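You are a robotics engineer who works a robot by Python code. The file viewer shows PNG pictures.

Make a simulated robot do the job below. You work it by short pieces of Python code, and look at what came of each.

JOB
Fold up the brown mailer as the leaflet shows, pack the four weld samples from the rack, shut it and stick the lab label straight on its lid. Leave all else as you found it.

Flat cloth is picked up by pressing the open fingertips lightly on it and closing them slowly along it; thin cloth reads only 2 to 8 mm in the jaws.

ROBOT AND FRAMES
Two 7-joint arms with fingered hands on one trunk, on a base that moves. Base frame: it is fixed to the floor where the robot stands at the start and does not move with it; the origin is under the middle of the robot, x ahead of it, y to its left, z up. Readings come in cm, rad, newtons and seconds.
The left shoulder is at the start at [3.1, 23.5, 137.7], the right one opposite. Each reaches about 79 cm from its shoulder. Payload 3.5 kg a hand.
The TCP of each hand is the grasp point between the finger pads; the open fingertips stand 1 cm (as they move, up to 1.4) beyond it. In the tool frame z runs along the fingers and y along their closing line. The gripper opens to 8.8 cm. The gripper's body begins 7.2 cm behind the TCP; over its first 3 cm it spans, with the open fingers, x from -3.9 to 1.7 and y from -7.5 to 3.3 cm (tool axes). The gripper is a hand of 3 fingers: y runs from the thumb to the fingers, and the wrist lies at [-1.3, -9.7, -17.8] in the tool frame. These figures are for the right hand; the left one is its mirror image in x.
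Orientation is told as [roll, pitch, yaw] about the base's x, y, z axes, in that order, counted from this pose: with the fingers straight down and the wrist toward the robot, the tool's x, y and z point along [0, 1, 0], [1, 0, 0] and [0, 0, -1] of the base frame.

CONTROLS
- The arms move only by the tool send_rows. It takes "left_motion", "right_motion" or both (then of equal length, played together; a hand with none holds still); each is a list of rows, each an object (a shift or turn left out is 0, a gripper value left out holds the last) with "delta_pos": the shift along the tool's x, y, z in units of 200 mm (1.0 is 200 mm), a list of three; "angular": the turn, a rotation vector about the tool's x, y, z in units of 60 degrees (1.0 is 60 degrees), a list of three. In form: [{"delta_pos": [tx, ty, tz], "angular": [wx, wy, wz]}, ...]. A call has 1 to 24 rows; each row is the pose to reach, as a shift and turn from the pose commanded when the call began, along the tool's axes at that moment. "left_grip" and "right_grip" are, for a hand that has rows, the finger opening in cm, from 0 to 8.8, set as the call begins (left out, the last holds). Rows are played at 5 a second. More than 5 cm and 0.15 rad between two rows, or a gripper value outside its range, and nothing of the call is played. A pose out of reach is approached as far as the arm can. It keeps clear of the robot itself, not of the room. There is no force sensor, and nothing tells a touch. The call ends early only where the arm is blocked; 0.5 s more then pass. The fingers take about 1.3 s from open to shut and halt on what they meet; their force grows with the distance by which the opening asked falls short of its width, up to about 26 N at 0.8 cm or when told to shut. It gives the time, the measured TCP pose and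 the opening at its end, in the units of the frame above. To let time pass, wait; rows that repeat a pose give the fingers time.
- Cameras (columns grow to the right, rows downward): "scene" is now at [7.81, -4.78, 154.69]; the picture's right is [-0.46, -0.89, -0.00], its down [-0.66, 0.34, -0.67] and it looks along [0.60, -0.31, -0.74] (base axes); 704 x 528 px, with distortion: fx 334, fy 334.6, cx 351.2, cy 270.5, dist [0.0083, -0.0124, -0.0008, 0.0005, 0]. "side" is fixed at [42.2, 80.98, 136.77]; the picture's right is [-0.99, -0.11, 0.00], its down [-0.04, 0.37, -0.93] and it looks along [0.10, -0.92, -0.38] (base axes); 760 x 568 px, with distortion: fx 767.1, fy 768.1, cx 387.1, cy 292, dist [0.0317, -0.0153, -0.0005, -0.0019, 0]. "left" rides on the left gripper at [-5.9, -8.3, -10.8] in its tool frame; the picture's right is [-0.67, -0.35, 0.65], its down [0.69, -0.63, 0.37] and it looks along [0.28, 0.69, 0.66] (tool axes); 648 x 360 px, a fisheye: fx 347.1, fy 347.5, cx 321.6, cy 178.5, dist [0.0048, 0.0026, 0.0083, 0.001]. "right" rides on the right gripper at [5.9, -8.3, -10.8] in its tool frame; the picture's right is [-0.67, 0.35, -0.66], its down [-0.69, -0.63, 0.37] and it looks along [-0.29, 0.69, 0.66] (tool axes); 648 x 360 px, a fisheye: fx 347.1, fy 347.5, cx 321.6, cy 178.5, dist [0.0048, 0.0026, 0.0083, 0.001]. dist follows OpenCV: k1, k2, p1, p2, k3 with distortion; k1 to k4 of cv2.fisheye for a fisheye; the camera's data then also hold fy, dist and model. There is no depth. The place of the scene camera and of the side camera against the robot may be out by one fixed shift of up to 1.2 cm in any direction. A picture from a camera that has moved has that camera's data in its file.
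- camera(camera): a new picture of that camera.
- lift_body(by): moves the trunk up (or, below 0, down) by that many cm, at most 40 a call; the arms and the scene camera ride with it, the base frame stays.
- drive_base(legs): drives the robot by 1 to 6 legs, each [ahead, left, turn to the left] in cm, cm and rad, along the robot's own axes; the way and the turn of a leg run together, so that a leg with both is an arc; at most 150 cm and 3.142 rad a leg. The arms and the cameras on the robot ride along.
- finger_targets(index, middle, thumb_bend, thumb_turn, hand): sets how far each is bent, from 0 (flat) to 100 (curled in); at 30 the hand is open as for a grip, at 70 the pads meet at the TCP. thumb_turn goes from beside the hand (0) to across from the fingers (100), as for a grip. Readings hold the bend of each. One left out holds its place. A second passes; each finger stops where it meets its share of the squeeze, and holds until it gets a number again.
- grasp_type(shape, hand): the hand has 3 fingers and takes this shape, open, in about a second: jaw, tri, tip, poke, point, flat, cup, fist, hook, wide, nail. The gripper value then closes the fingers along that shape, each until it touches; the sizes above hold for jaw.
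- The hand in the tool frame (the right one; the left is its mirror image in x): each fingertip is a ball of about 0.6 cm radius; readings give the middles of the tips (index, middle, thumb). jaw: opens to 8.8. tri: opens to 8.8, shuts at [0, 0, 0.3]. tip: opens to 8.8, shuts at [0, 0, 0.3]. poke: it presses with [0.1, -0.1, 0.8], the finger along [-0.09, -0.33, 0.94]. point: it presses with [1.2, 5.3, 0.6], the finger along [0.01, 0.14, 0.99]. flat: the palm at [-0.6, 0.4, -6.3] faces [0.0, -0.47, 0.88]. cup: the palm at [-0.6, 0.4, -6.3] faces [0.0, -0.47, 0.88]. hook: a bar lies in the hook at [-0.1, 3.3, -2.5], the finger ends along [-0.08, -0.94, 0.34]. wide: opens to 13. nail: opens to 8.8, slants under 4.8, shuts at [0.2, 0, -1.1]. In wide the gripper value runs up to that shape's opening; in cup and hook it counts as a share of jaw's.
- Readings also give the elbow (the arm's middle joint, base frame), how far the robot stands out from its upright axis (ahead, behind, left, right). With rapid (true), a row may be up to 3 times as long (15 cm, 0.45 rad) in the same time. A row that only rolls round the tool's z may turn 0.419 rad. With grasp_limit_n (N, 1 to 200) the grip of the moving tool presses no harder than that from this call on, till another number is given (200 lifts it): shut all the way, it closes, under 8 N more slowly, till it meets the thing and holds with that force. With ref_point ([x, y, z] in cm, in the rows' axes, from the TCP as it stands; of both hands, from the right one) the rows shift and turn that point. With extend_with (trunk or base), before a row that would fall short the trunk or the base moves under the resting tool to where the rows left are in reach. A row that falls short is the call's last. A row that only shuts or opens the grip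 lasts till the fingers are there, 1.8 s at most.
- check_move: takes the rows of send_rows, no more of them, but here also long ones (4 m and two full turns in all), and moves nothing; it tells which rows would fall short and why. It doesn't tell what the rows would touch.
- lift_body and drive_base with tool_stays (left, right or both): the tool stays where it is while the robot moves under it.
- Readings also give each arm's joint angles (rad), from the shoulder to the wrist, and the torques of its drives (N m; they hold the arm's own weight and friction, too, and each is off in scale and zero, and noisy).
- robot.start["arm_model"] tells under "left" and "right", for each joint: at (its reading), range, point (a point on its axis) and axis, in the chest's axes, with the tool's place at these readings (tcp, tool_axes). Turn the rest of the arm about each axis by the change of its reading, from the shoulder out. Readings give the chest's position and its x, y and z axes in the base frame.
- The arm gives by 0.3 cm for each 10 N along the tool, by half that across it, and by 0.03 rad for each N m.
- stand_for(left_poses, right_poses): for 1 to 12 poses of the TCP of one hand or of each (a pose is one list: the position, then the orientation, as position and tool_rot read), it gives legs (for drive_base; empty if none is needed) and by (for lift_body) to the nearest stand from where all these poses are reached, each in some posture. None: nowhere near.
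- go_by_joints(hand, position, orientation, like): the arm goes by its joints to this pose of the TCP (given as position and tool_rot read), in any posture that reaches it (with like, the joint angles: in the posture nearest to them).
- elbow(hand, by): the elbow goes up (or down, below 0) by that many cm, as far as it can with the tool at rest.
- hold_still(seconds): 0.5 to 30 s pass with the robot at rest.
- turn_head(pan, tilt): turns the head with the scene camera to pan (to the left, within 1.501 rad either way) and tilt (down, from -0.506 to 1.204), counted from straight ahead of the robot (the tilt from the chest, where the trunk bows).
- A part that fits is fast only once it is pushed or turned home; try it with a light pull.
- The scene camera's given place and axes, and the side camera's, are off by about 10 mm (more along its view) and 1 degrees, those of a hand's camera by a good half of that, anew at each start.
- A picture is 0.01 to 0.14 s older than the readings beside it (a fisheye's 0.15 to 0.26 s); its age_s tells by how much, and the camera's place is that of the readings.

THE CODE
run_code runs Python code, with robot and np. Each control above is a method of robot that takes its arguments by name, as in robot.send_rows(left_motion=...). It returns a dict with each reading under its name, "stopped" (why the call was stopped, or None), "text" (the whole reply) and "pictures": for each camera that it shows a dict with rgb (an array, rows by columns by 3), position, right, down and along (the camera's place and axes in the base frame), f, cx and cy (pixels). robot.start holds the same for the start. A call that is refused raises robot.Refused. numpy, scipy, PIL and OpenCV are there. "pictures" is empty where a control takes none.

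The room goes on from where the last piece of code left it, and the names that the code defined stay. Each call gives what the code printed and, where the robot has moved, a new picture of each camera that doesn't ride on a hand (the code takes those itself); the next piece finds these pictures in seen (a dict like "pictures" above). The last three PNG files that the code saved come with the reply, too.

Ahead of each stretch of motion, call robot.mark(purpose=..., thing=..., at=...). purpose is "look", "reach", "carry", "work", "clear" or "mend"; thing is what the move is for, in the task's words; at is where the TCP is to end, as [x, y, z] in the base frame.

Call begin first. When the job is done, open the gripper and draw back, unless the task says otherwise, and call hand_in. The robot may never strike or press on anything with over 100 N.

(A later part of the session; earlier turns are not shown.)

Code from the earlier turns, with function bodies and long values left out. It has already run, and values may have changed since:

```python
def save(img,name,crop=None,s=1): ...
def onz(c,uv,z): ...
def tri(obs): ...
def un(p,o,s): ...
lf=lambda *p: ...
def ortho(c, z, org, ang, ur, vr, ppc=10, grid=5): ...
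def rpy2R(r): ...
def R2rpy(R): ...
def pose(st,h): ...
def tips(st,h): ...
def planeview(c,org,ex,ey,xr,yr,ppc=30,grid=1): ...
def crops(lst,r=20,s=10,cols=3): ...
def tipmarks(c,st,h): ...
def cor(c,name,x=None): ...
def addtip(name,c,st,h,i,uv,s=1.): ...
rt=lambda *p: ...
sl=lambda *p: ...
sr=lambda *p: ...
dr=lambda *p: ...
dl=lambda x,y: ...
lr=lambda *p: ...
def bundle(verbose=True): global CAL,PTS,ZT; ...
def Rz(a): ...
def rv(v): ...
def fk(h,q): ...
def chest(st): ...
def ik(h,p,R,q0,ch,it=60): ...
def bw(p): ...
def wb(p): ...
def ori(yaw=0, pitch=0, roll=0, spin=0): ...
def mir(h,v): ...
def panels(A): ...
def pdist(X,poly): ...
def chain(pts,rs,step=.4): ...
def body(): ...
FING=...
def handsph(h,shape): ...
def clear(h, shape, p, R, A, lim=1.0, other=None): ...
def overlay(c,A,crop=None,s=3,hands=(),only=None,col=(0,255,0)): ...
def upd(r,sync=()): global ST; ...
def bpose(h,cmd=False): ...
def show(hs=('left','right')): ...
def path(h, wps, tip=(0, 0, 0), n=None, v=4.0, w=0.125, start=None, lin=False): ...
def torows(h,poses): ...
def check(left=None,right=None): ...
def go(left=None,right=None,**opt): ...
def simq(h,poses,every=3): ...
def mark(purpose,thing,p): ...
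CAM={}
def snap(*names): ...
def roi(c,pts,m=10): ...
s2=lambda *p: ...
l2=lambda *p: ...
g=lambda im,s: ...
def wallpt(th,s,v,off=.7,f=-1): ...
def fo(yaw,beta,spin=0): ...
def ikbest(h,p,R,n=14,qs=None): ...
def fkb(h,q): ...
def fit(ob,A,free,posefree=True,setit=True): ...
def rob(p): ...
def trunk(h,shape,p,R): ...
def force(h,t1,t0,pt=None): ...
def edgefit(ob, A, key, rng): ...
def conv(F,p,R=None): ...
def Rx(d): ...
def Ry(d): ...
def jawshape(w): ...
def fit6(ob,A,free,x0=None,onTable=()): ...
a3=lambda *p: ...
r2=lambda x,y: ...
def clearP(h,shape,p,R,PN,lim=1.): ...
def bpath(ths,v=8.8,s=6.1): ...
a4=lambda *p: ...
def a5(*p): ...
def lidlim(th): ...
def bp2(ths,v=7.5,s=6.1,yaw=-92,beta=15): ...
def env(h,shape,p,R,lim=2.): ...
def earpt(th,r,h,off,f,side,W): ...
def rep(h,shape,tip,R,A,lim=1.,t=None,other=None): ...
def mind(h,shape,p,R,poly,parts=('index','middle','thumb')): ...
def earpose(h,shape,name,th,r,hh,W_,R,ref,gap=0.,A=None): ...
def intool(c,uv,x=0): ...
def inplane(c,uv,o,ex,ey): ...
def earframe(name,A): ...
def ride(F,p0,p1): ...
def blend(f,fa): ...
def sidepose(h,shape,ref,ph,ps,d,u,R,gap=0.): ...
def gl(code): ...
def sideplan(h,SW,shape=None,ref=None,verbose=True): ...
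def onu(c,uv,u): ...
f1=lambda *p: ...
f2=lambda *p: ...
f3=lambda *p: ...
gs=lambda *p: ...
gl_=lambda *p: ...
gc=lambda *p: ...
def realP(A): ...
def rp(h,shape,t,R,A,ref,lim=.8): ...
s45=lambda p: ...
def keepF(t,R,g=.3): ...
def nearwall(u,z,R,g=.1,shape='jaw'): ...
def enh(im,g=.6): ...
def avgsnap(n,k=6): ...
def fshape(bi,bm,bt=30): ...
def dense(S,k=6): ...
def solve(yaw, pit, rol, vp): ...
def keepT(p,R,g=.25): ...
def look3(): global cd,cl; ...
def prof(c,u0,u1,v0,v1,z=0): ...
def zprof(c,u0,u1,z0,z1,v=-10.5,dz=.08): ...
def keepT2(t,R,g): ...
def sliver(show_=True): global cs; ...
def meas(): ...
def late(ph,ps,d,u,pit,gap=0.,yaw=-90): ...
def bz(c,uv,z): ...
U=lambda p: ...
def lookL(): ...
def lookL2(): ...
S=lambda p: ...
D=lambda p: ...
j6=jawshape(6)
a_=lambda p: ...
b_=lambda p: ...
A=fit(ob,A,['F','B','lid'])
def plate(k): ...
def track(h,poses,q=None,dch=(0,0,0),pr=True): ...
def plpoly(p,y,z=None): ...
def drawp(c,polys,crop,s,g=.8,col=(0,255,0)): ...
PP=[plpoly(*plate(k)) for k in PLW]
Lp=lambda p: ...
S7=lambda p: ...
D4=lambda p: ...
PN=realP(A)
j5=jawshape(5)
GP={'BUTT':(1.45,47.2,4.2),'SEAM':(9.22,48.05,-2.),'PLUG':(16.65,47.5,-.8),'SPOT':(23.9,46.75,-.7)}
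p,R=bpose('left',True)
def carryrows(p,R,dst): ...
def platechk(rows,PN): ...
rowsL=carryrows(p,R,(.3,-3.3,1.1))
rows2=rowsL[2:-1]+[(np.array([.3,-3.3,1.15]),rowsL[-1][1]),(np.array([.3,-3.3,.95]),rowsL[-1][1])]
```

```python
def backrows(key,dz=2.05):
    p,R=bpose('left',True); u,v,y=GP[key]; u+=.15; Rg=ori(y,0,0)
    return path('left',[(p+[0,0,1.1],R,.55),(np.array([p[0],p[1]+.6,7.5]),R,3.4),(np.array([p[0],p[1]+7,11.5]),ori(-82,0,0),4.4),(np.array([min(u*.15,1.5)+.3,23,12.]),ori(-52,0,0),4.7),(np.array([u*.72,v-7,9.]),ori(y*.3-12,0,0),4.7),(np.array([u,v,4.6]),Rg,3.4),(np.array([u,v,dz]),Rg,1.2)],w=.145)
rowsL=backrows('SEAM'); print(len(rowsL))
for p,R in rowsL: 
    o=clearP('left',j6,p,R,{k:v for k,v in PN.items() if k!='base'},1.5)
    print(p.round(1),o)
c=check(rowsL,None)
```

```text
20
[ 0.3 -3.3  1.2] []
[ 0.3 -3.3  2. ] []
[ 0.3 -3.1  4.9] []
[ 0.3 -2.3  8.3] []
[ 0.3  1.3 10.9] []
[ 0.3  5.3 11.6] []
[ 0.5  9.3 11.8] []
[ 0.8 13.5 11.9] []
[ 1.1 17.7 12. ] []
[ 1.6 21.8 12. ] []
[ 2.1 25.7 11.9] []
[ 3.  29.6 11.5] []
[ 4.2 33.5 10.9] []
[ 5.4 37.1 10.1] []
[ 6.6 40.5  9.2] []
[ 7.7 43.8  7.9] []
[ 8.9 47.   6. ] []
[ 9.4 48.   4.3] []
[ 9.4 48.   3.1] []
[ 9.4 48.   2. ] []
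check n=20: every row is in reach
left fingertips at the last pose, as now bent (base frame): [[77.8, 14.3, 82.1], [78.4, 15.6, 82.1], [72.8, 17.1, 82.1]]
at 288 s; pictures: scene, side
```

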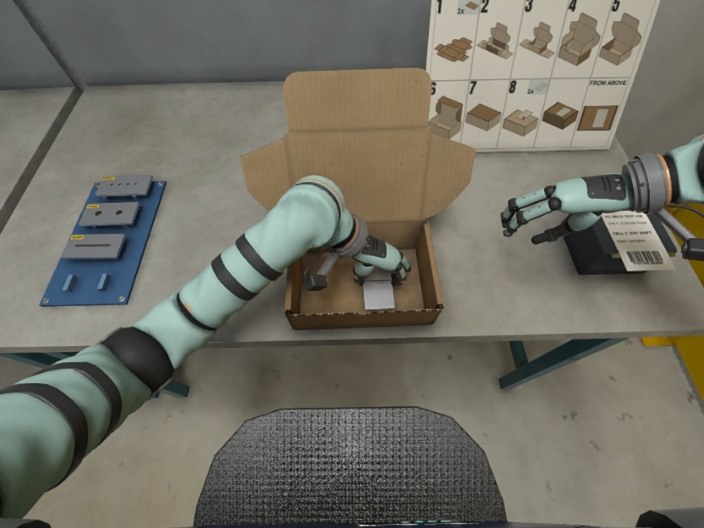

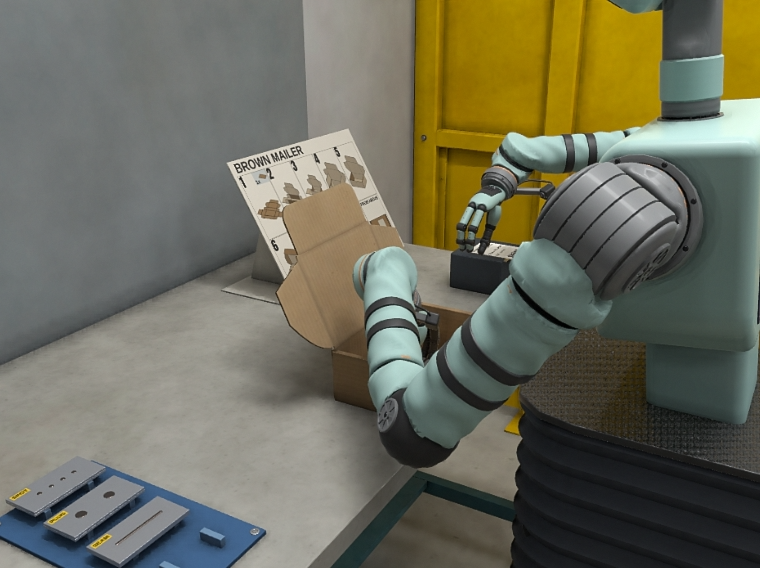

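```python
mark('reach','weld sample SEAM',list(rowsL[-1][0]))
r=go(rowsL,None,left_grip=6.); show(('left',))
def rackpics():
    snap('left','side','scene'); save(drawp(CAM['left'],PP,(180,40,560,360),2.4),'a.png'); save(CAM['side']['rgb'],'b.png',(0,420,260,568),4); save(enh(CAM['scene']['rgb'],.8),'c.png',(260,190,460,340),4)
rackpics()
```

```text
left wide tcp [ 9.31 48.12  1.99] err [-0.06  0.07 -0.06] 0.004 w 6.05 bend [43.0, 43.0, 42.0, 99.0]
   tips [[12.8, 47.49, 1.66], [12.94, 48.89, 1.71], [5.68, 48.28, 1.67]] tool [[-0.51, 3.51, 0.32], [0.89, 3.6, 0.28], [0.04, -3.64, 0.33]] 
   q [0.173, 0.749, 0.215, 1.689, 1.178, -1.422, 0.367] elbow [-28.29  47.39  14.33]
at 294 s; pictures: scene, side, a.png, b.png, c.png
```

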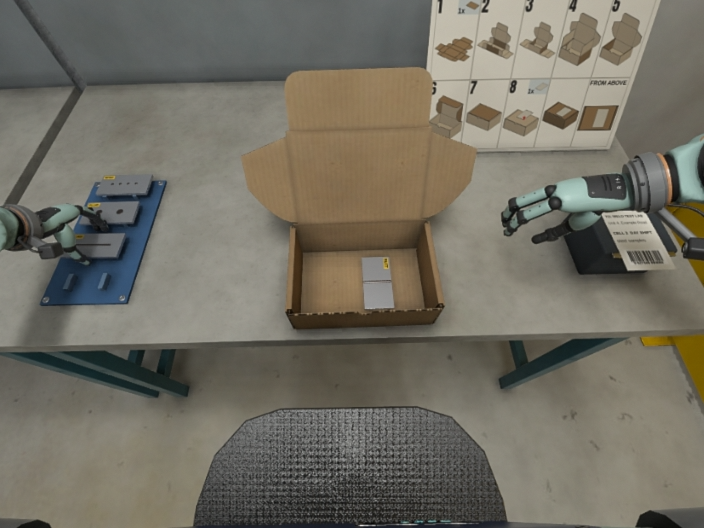

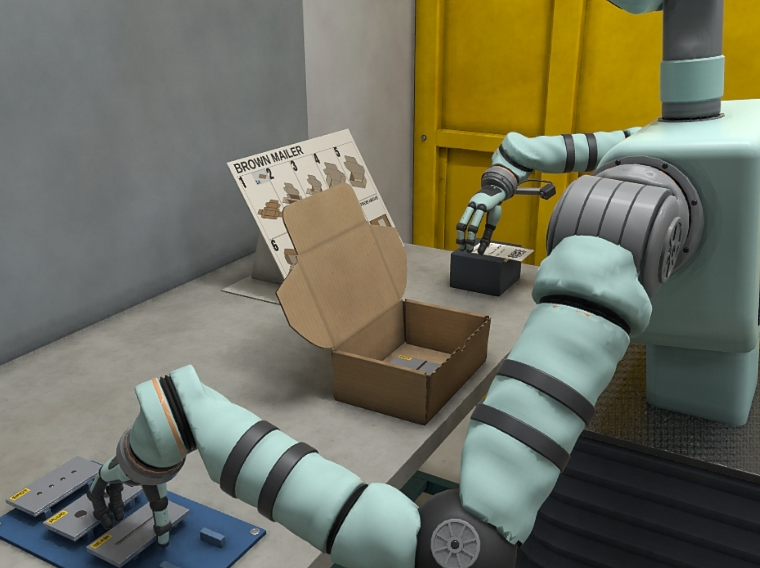

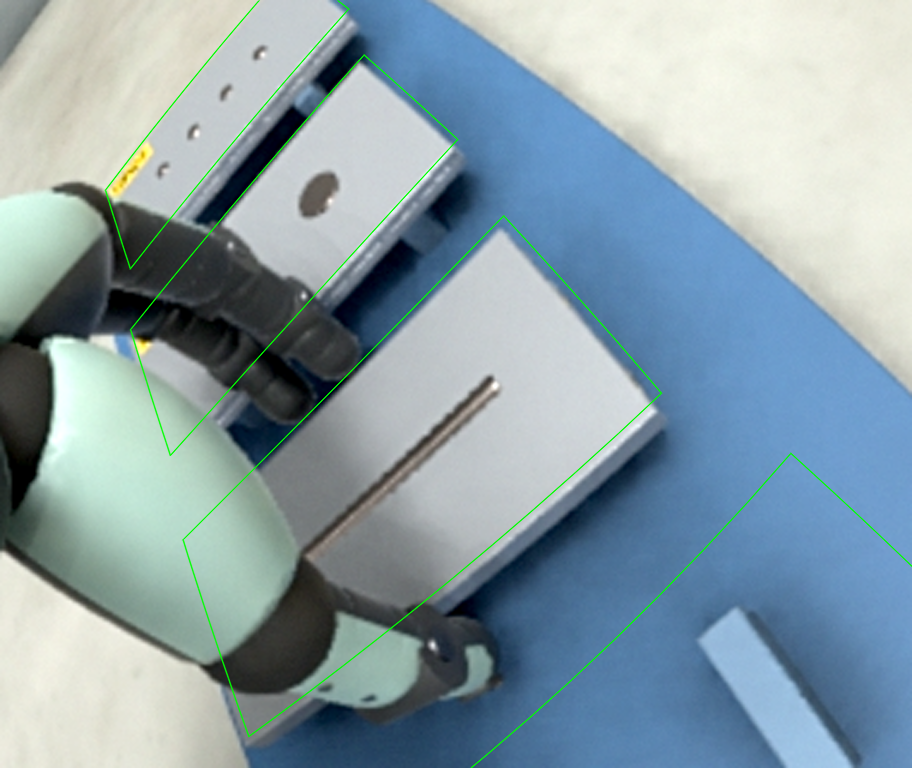

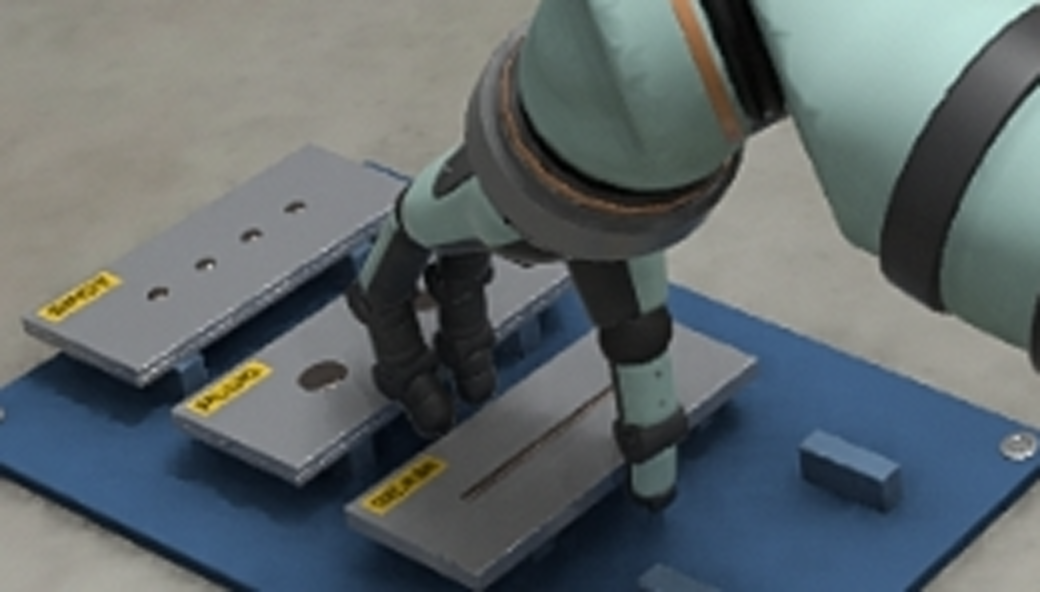

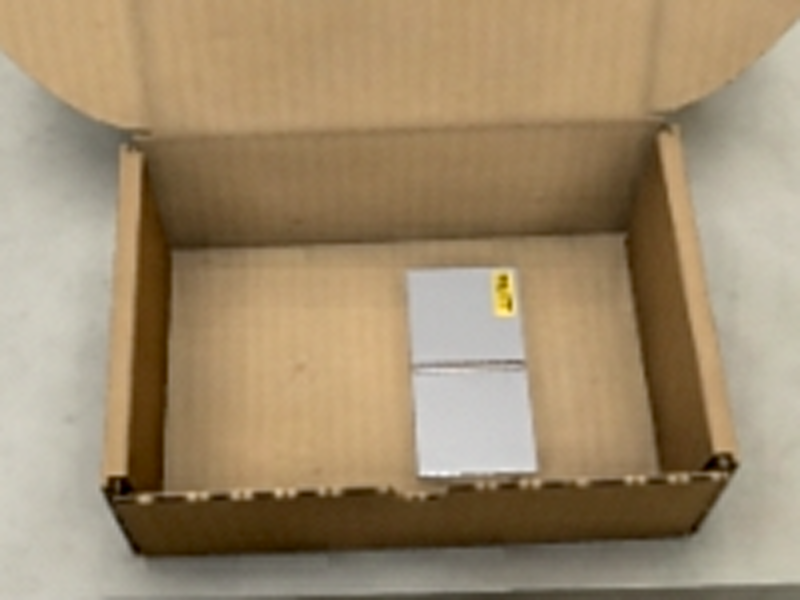

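```python
def pickcarry(key,dst,dz=-.15):
    p,R=bpose('left',True); p=p+[0,0,dz]
    r=go([(p,R)],None,left_grip=0,grasp_limit_n=20)
    if not 4.0<r['left_gripper_width']<5.3:
        r=go([(p,R)],None)
    show(('left',)); snap('left'); save(enh(CAM['left']['rgb'],.8),'a.png',(180,40,560,360),2.2)
    if not 4.0<r['left_gripper_width']<5.3: print('bad width'); return
    rows=carryrows(p,R,(dst[0],dst[1],dst[2]+.2)); rows.append((np.array(dst),rows[-1][1]))
    pc=platechk(rows,PN); print(len(rows),min(x[2] for x in pc),[x[3] for x in pc if x[3]])
    if len(rows)>24 or min(x[2] for x in pc)<1.5: print('not run'); return rows
    mark('carry','weld sample '+key,list(dst))
    r=go(rows,None); show(('left',))
    snap('left','scene'); save(enh(CAM['left']['rgb'],.8),'b.png',(180,40,560,360),2.2); save(enh(CAM['scene']['rgb'],.8),'c.png',(260,190,460,340),4)
_=pickcarry('SEAM',(.3,4.3,.97))
```

```text
left wide tcp [ 9.28 48.    1.74] err [-0.09 -0.05 -0.16] 0.004 w 5.1 bend [48.0, 48.0, 45.0, 99.0]
   tips [[12.2, 47.37, 1.39], [12.36, 48.76, 1.42], [6.01, 48.09, 1.4]] tool [[-0.53, 2.94, 0.34], [0.87, 3.06, 0.31], [-0.02, -3.27, 0.35]] 
   q [0.171, 0.747, 0.213, 1.689, 1.176, -1.419, 0.365] elbow [-28.68  47.78  14.39]
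21 2.1 []
left wide tcp [0.15 4.48 1.07] err [-0.15  0.18  0.1 ] 0.008 w 0.0 bend [71.0, 72.0, 70.0, 100.0]
   tips [[-0.45, 4.31, 0.87], [0.86, 4.4, 0.8], [0.16, 4.39, 0.91]] tool [[-0.6, 0.17, 0.2], [0.71, 0.09, 0.27], [0.01, 0.09, 0.16]] 
   q [0.56, 0.367, -0.574, 1.834, 1.503, -1.719, -0.126] elbow [-18.17  34.11  11.2 ]
at 299 s; pictures: scene, side, a.png, b.png, c.png
```

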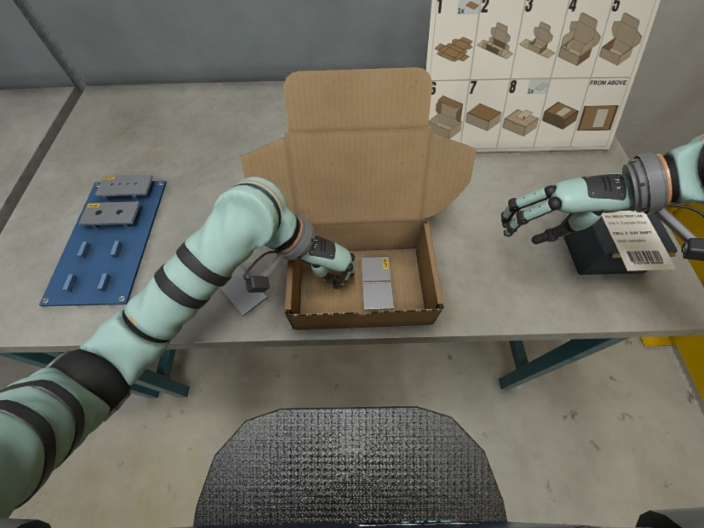

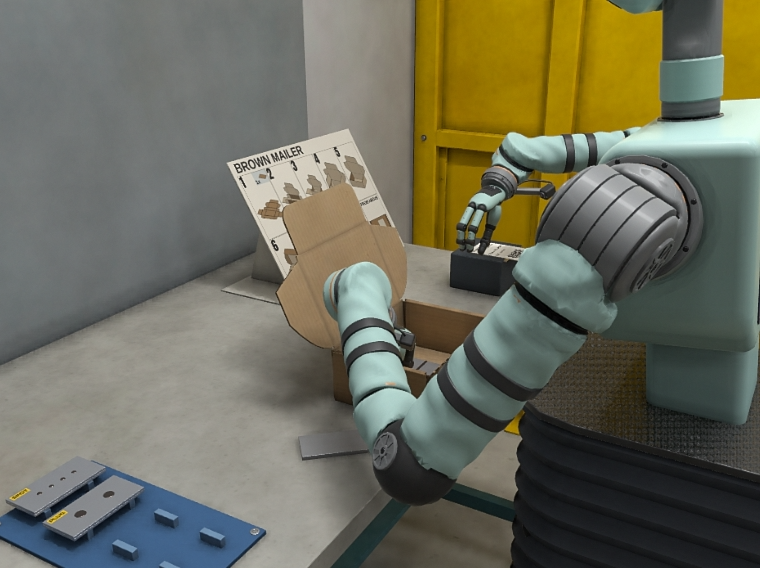

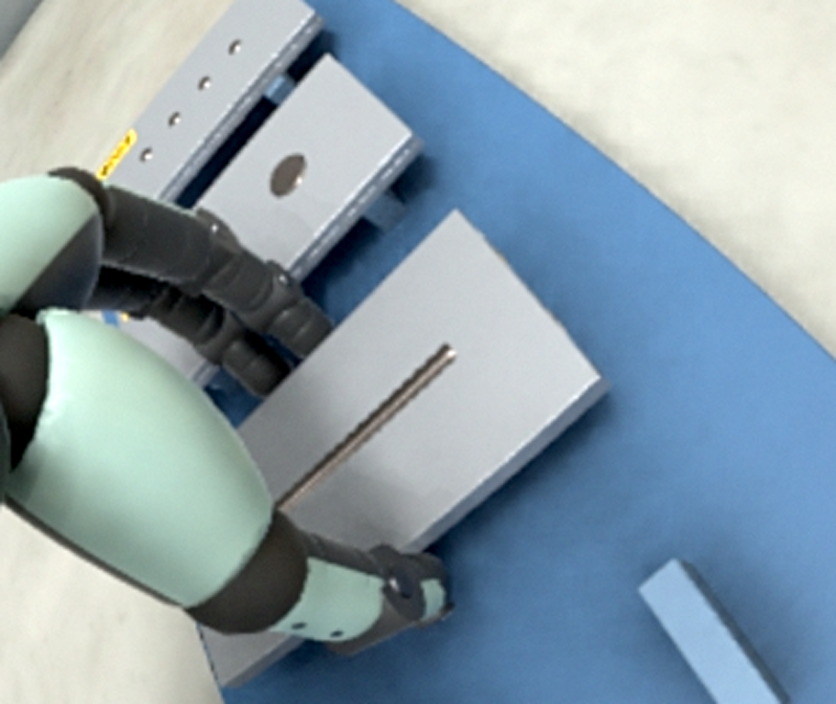

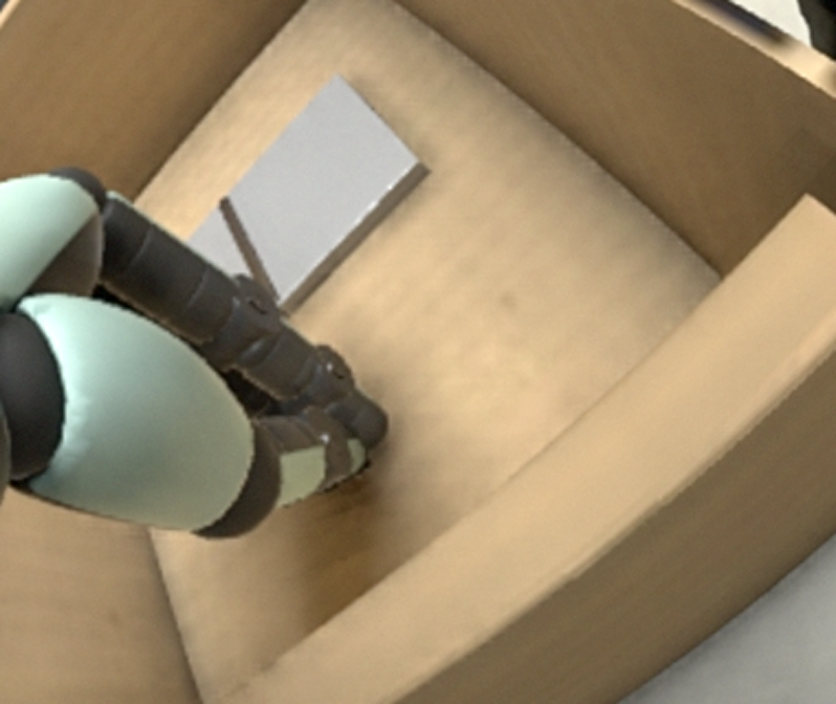

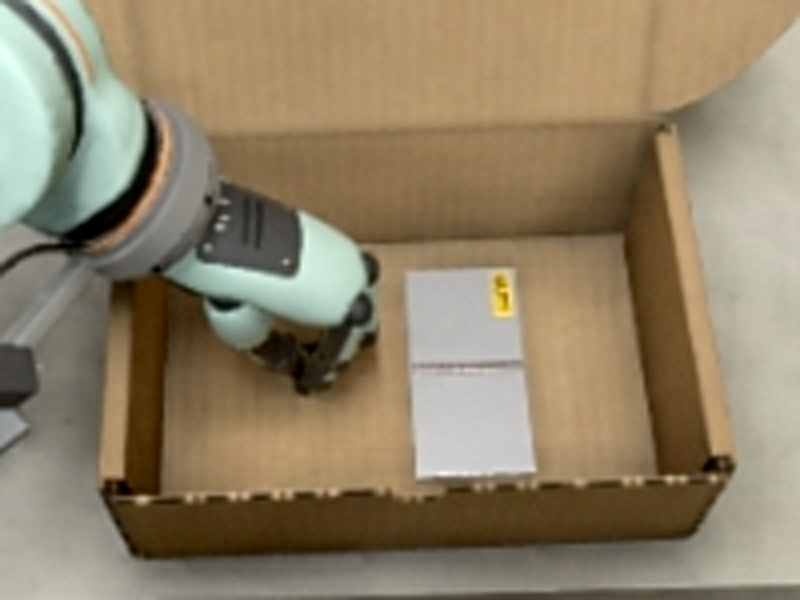

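```python
avgsnap('scene',6); avgsnap('side',6)
save(enh(CAM['scene']['rgb'],.8),'a.png',(205,255,305,350),10); save(enh(CAM['side']['rgb'],.8),'b.png',(280,410,400,480),9)
save(overlay(CAM['scene'],A,(215,35,505,345),3.2),'c.png')
```

```text
at 299 s; pictures: a.png, b.png, c.png
```

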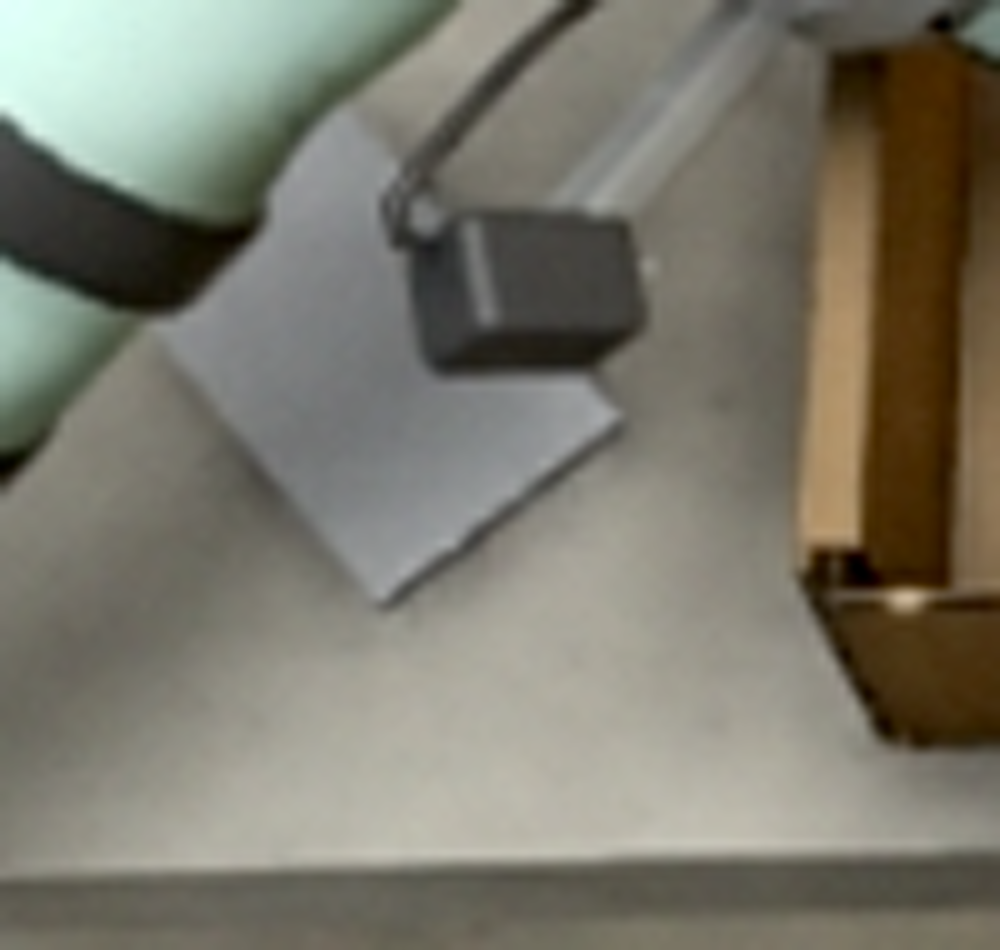

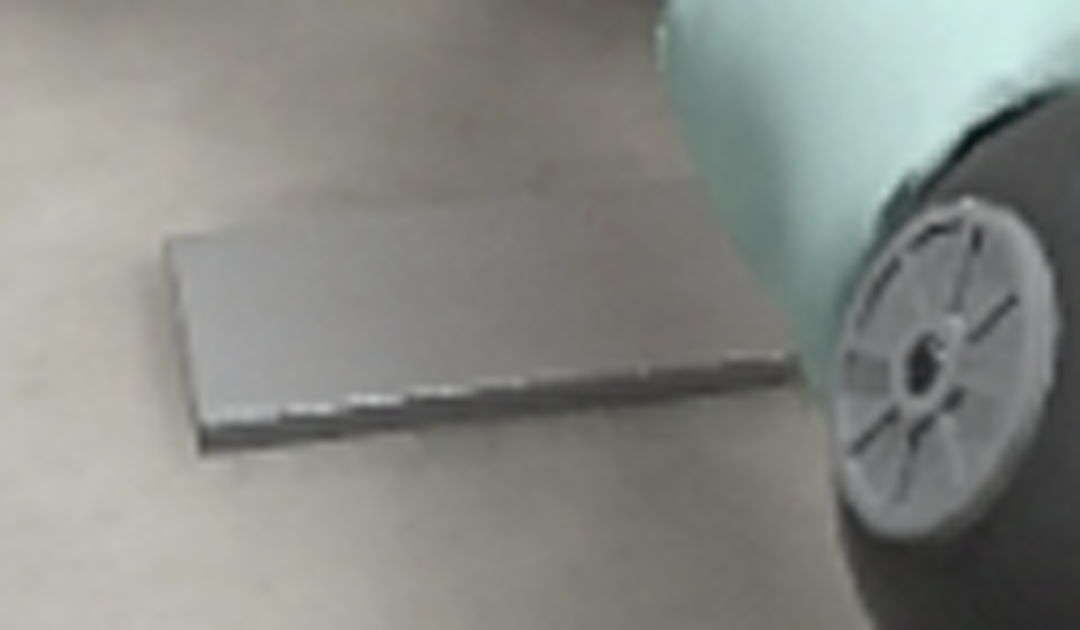

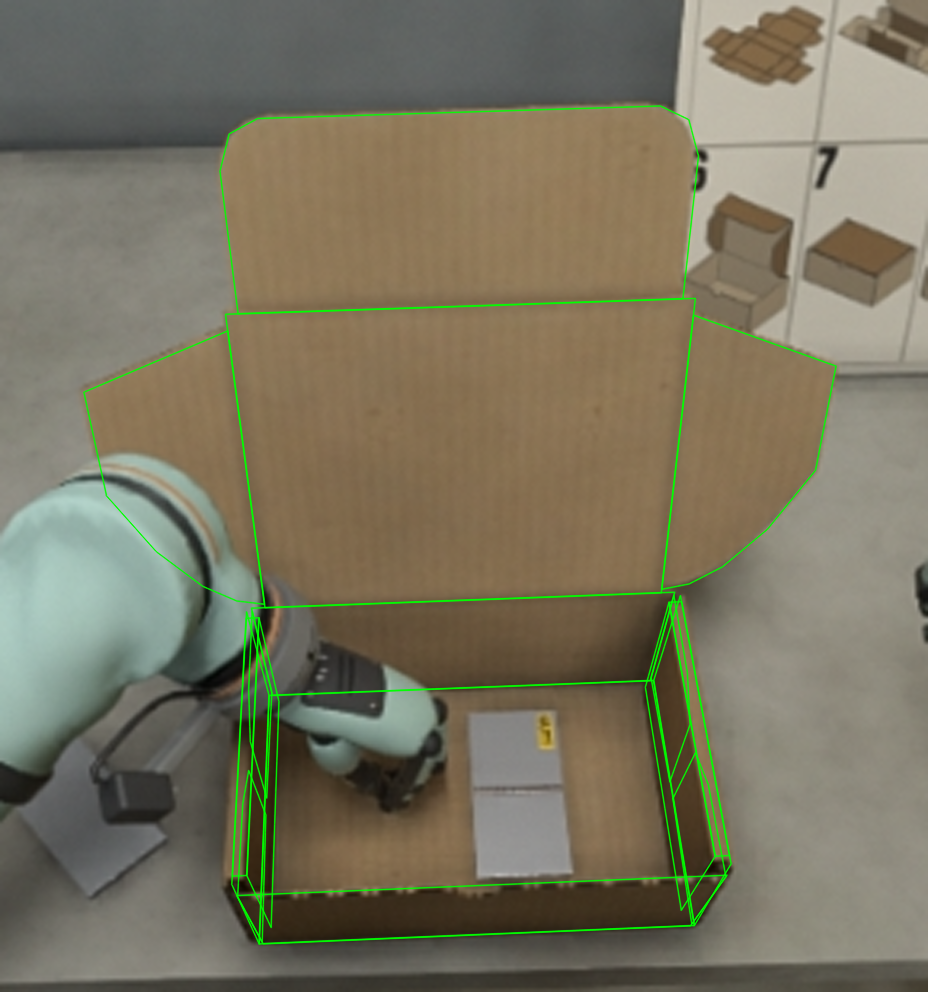

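```python
sc,sd=CAM['scene'],CAM['side']; a_=lambda p:un(p,(205,255),10); b_=lambda p:un(p,(280,410),9)
for n,c,p,z in [('sc near',sc,a_((381,598)),.4),('sc right',sc,a_((624,412)),.4),('sc far edge',sc,a_((345,108)),.4),('sc left edge',sc,a_((152,328)),.4),('sd far-right',sd,b_((168,240)),.4),('sd far-left top',sd,b_((202,424)),.4),('sd far-left bot',sd,b_((203,455)),-.2),('sd edge',sd,b_((790,354)),.4),('sd edge2',sd,b_((690,180)),.4)]:
    print(n,bz(c,p,z).round(2))
print([k for k in FING]); print(robot.start['text'][:200])
```

```text
sc near [[-4.66 20.01  0.4 ]]
sc right [[-1.44 16.23  0.4 ]]
sc far edge [[ 4.8  21.73  0.4 ]]
sc left edge [[ 0.53 24.56  0.4 ]]
sd far-right [[ 5.92 22.82  0.4 ]]
sd far-left top [[ 2.73 26.59  0.4 ]]
sd far-left bot [[ 2.8  26.51 -0.2 ]]
sd edge [[-3.83 21.07  0.4 ]]
sd edge2 [[-0.14 17.7   0.4 ]]
['jaw', 'point', 'long', 'flat', 'jaw6', 'jaw2', 'jaw4', 'jaw7.5', 'jaw8.8', 'wide', 'jaw5.5', 'jaw6.4', 'jaw5.1', 'jaw3.7', 'jaw2.4', 'jaw1', 'jaw0.9', 'jaw0', 'f30_30_30', 'f31_31_30', 'f32_32_30', 'f33_33_30', 'f34_34_30', 'f35_35_30', 'f36_36_30', 'f37_37_30', 'f38_38_30', 'f39_39_30', 'f40_40_30', 'f41_41_30', 'f42_42_30', 'f43_43_30', 'f44_44_30', 'f45_45_30', 'f46_46_30', 'f47_47_30', 'f48_48_30', 'f49_49_30', 'f50_50_30', 'f51_51_30', 'f52_52_30', 'f53_53_30', 'f54_54_30', 'f55_55_30', 'f56_56_30', 'f57_57_30', 'f58_58_30', 'f59_59_30', 'f60_60_30', 'f61_61_30', 'f62_62_30', 'f63_63_30', 'f64_64_30', 'f65_65_30', 'f66_66_30', 'f67_67_30', 'f68_68_30', 'f69_69_30', 'f70_70_30', 'f71_71_30', 'f72_72_30', 'f73_73_30', 'f74_74_30', 'f75_75_30', 'f76_76_30', 'f77_77_30', 'f78_78_30', 'f79_79_30', 'f80_80_30', 'f81_81_30', 'f82_82_30', 'f83_83_30', 'f84_84_30', 'f85_85_30', 'f30_76_30', 'f30_51_35', 'f30_52_35', 'f45_73_30', 'L73', 'f30_67_40',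 'jaw3.5', 'f45_45_0', 'jaw5']
clock: 0.0
left_position: [45.97, -8.43, 117.85]
left_tool_rot: [0.003, -0.001, 0.001]
left_gripper_width: 8.76
left_shape: jaw
left_bend: [30.0, 30.0, 30.0, 97.0]
left_fingertips: [[-0.53, 4.94, 0.22
at 299 s; pictures: none, as the robot has not moved
```

```python
FP=np.array([.7,21.4,.4]); FY=-49.
p,R=bpose('left',True); Rg=ori(FY,0,0)
rowsL=path('left',[(p+[0,0,5.5],R,2.6),(np.array([.3,7,10.8]),ori(-84,0,0),3.),(np.array([.5,17,10.5]),ori(-60,0,0),3.6),(np.array([FP[0],FP[1],6.]),Rg,3.),(np.array([FP[0]+.1,FP[1]-.1,3.]),Rg,1.6)])
for p,R in rowsL: print(p.round(1),clearP('left',j6,p,R,{k:v for k,v in PN.items() if k!='base'},1.2))
check(rowsL,None)
mark('mend','weld sample SEAM',[FP[0],FP[1],.8])
r=go(rowsL,None,left_grip=5.9); show(('left',))
avgsnap('left',3); snap('side','scene'); FPP=[plpoly(FP,FY)]
save(drawp(CAM['left'],FPP,(180,40,560,360),2.6),'a.png'); save(drawp(CAM['side'],FPP,(260,370,420,500),6),'b.png')
```

```text
[0.3 4.3 3.4] []
[0.3 4.3 5.8] []
[0.3 4.9 8.6] []
[ 0.3  6.8 10.8] []
[ 0.3  9.1 10.8] []
[ 0.4 12.1 10.7] []
[ 0.4 15.1 10.6] []
[ 0.5 17.7 10.3] []
[ 0.6 20.2  8.3] []
[ 0.7 21.4  6. ] []
[ 0.8 21.4  4.4] []
[ 0.8 21.3  3. ] []
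check n=12: every row is in reach
left fingertips at the last pose, as now bent (base frame): [[57.2, -6.3, 83.0], [58.4, -5.7, 83.1], [57.7, -6.0, 83.2]]
left wide tcp [ 0.57 21.39  3.06] err [-0.23  0.09  0.06] 0.005 w 5.94 bend [43.0, 43.0, 43.0, 99.0]
   tips [[2.52, 18.47, 2.77], [3.6, 19.36, 2.72], [-1.78, 24.06, 2.82]] tool [[-0.44, 3.48, 0.28], [0.96, 3.51, 0.33], [-0.04, -3.56, 0.25]] 
   q [0.199, 0.634, -0.216, 2.168, 1.328, -1.623, 0.269] elbow [-27.8   43.84  11.69]
at 302 s; pictures: scene, side, a.png, b.png
```

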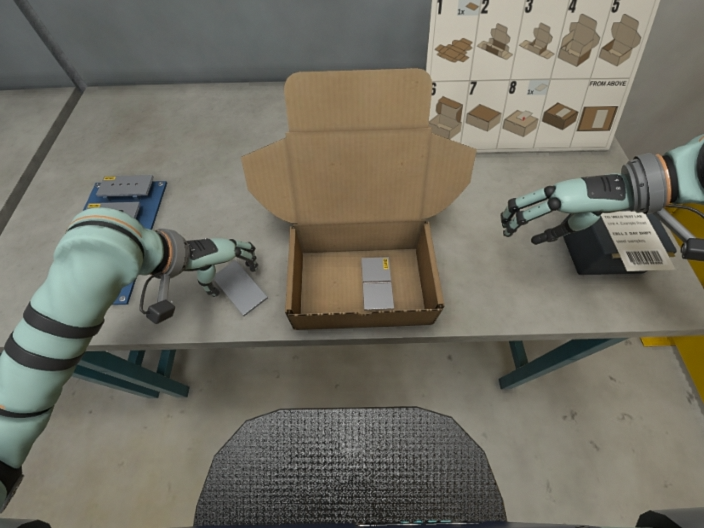

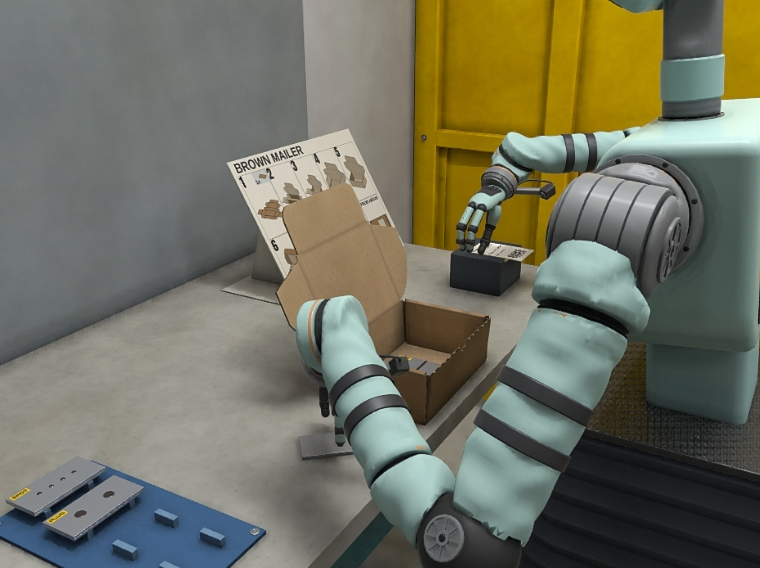

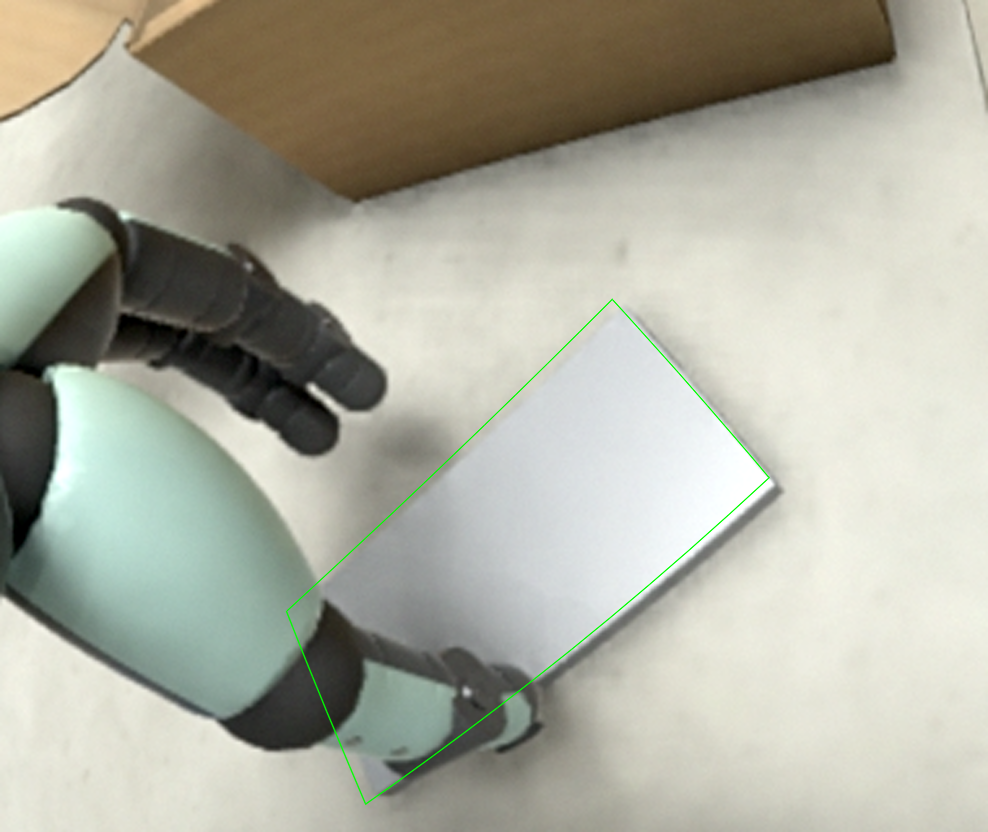

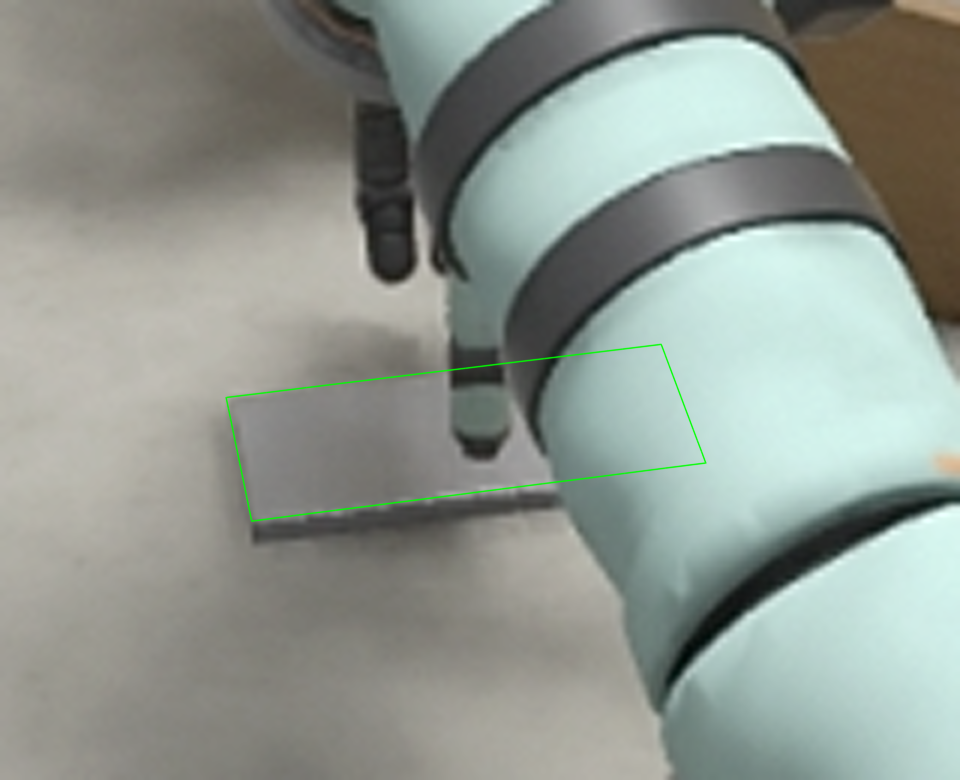

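```python
rowsL=path('left',[(np.array([.75,21.33,1.1]),Rg,1.),(np.array([.75,21.33,.42]),Rg,.4)])
r=go(rowsL,None); show(('left',))
snap('left'); save(enh(CAM['left']['rgb'],.8),'a.png',(180,40,560,360),2.4)
r=go([rowsL[-1]],None,left_grip=0,grasp_limit_n=14); show(('left',)); print(r['clock'])
snap('left'); save(enh(CAM['left']['rgb'],.8),'b.png',(180,40,560,360),2.4)
```

```text
left wide tcp [ 0.47 21.49  0.63] err [-0.28  0.16  0.21] 0.004 w 5.94 bend [43.0, 43.0, 43.0, 99.0]
   tips [[2.42, 18.57, 0.35], [3.49, 19.46, 0.3], [-1.89, 24.15, 0.38]] tool [[-0.44, 3.48, 0.28], [0.96, 3.51, 0.33], [-0.04, -3.56, 0.25]] 
   q [0.164, 0.604, -0.23, 2.117, 1.271, -1.55, 0.18] elbow [-29.17  43.55  10.98]
left wide tcp [ 0.5  21.47  0.67] err [-0.25  0.14  0.25] 0.002 w 5.05 bend [49.0, 46.0, 46.0, 99.0]
   tips [[2.01, 18.97, 0.36], [3.25, 19.64, 0.36], [-1.65, 23.92, 0.38]] tool [[-0.49, 2.87, 0.31], [0.88, 3.18, 0.31], [-0.02, -3.26, 0.29]] 
   q [0.162, 0.602, -0.229, 2.117, 1.269, -1.548, 0.178] elbow [-29.17  43.55  10.98]
303.9
at 304 s; pictures: scene, side, a.png, b.png
```

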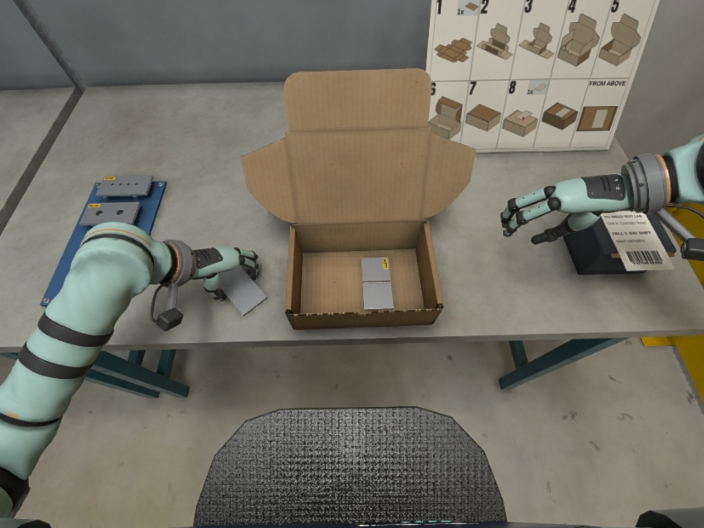

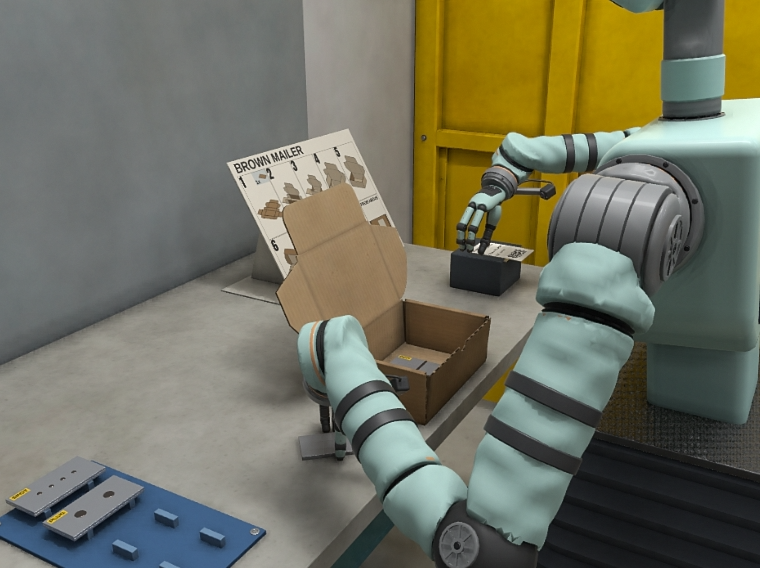

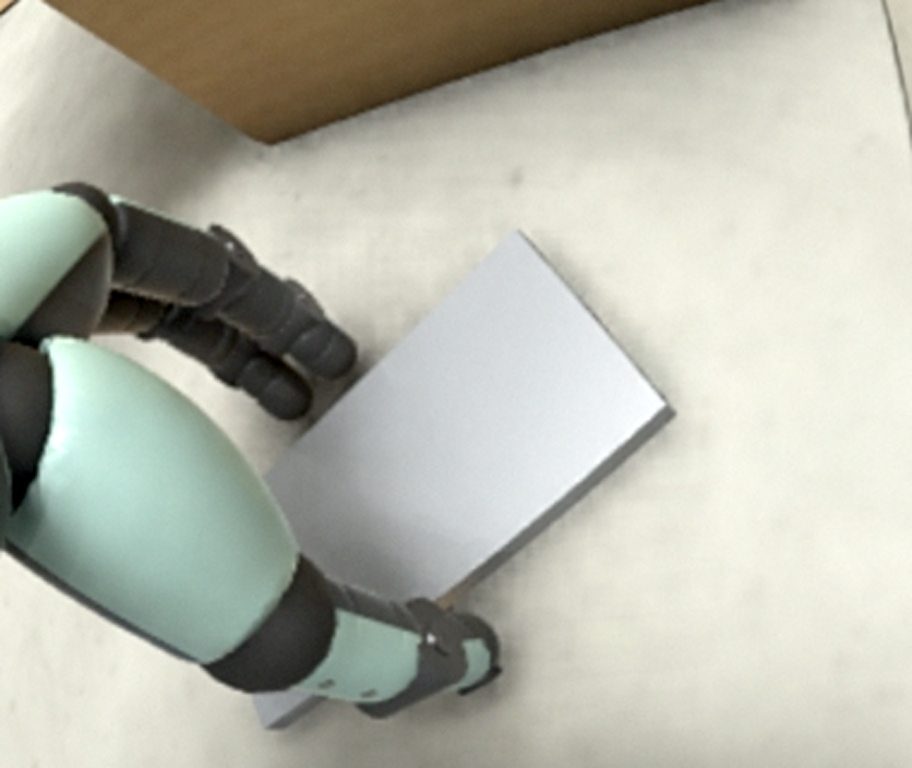

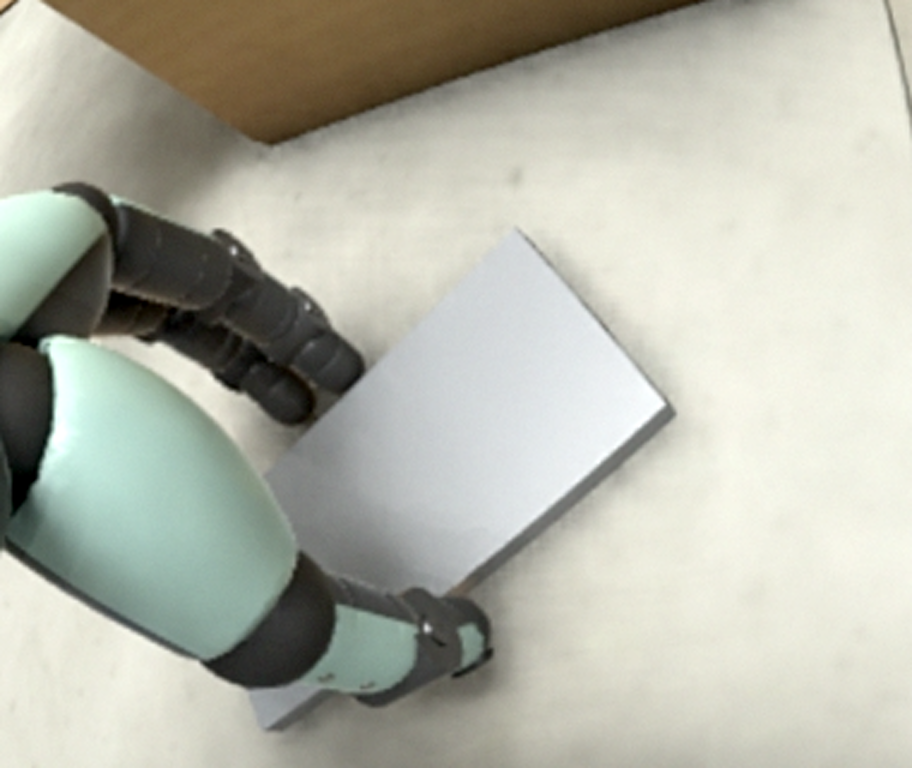

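```python
r=robot.hold_still(seconds=1.0); upd(r); show(('left',))
snap('left'); save(enh(CAM['left']['rgb'],.8),'b.png',(180,40,560,360),2.4)
```

```text
left wide tcp [ 0.49 21.49  0.68] err [-0.26  0.16  0.26] 0.004 w 4.39 bend [50.0, 50.0, 50.0, 100.0]
   tips [[1.91, 19.02, 0.35], [3.12, 19.87, 0.37], [-1.42, 23.74, 0.38]] tool [[-0.54, 2.8, 0.33], [0.93, 2.95, 0.3], [0.03, -2.95, 0.31]] 
   q [0.164, 0.604, -0.229, 2.117, 1.272, -1.552, 0.182] elbow [-29.26  43.29  10.62]
at 305 s; pictures: scene, side, b.png
```

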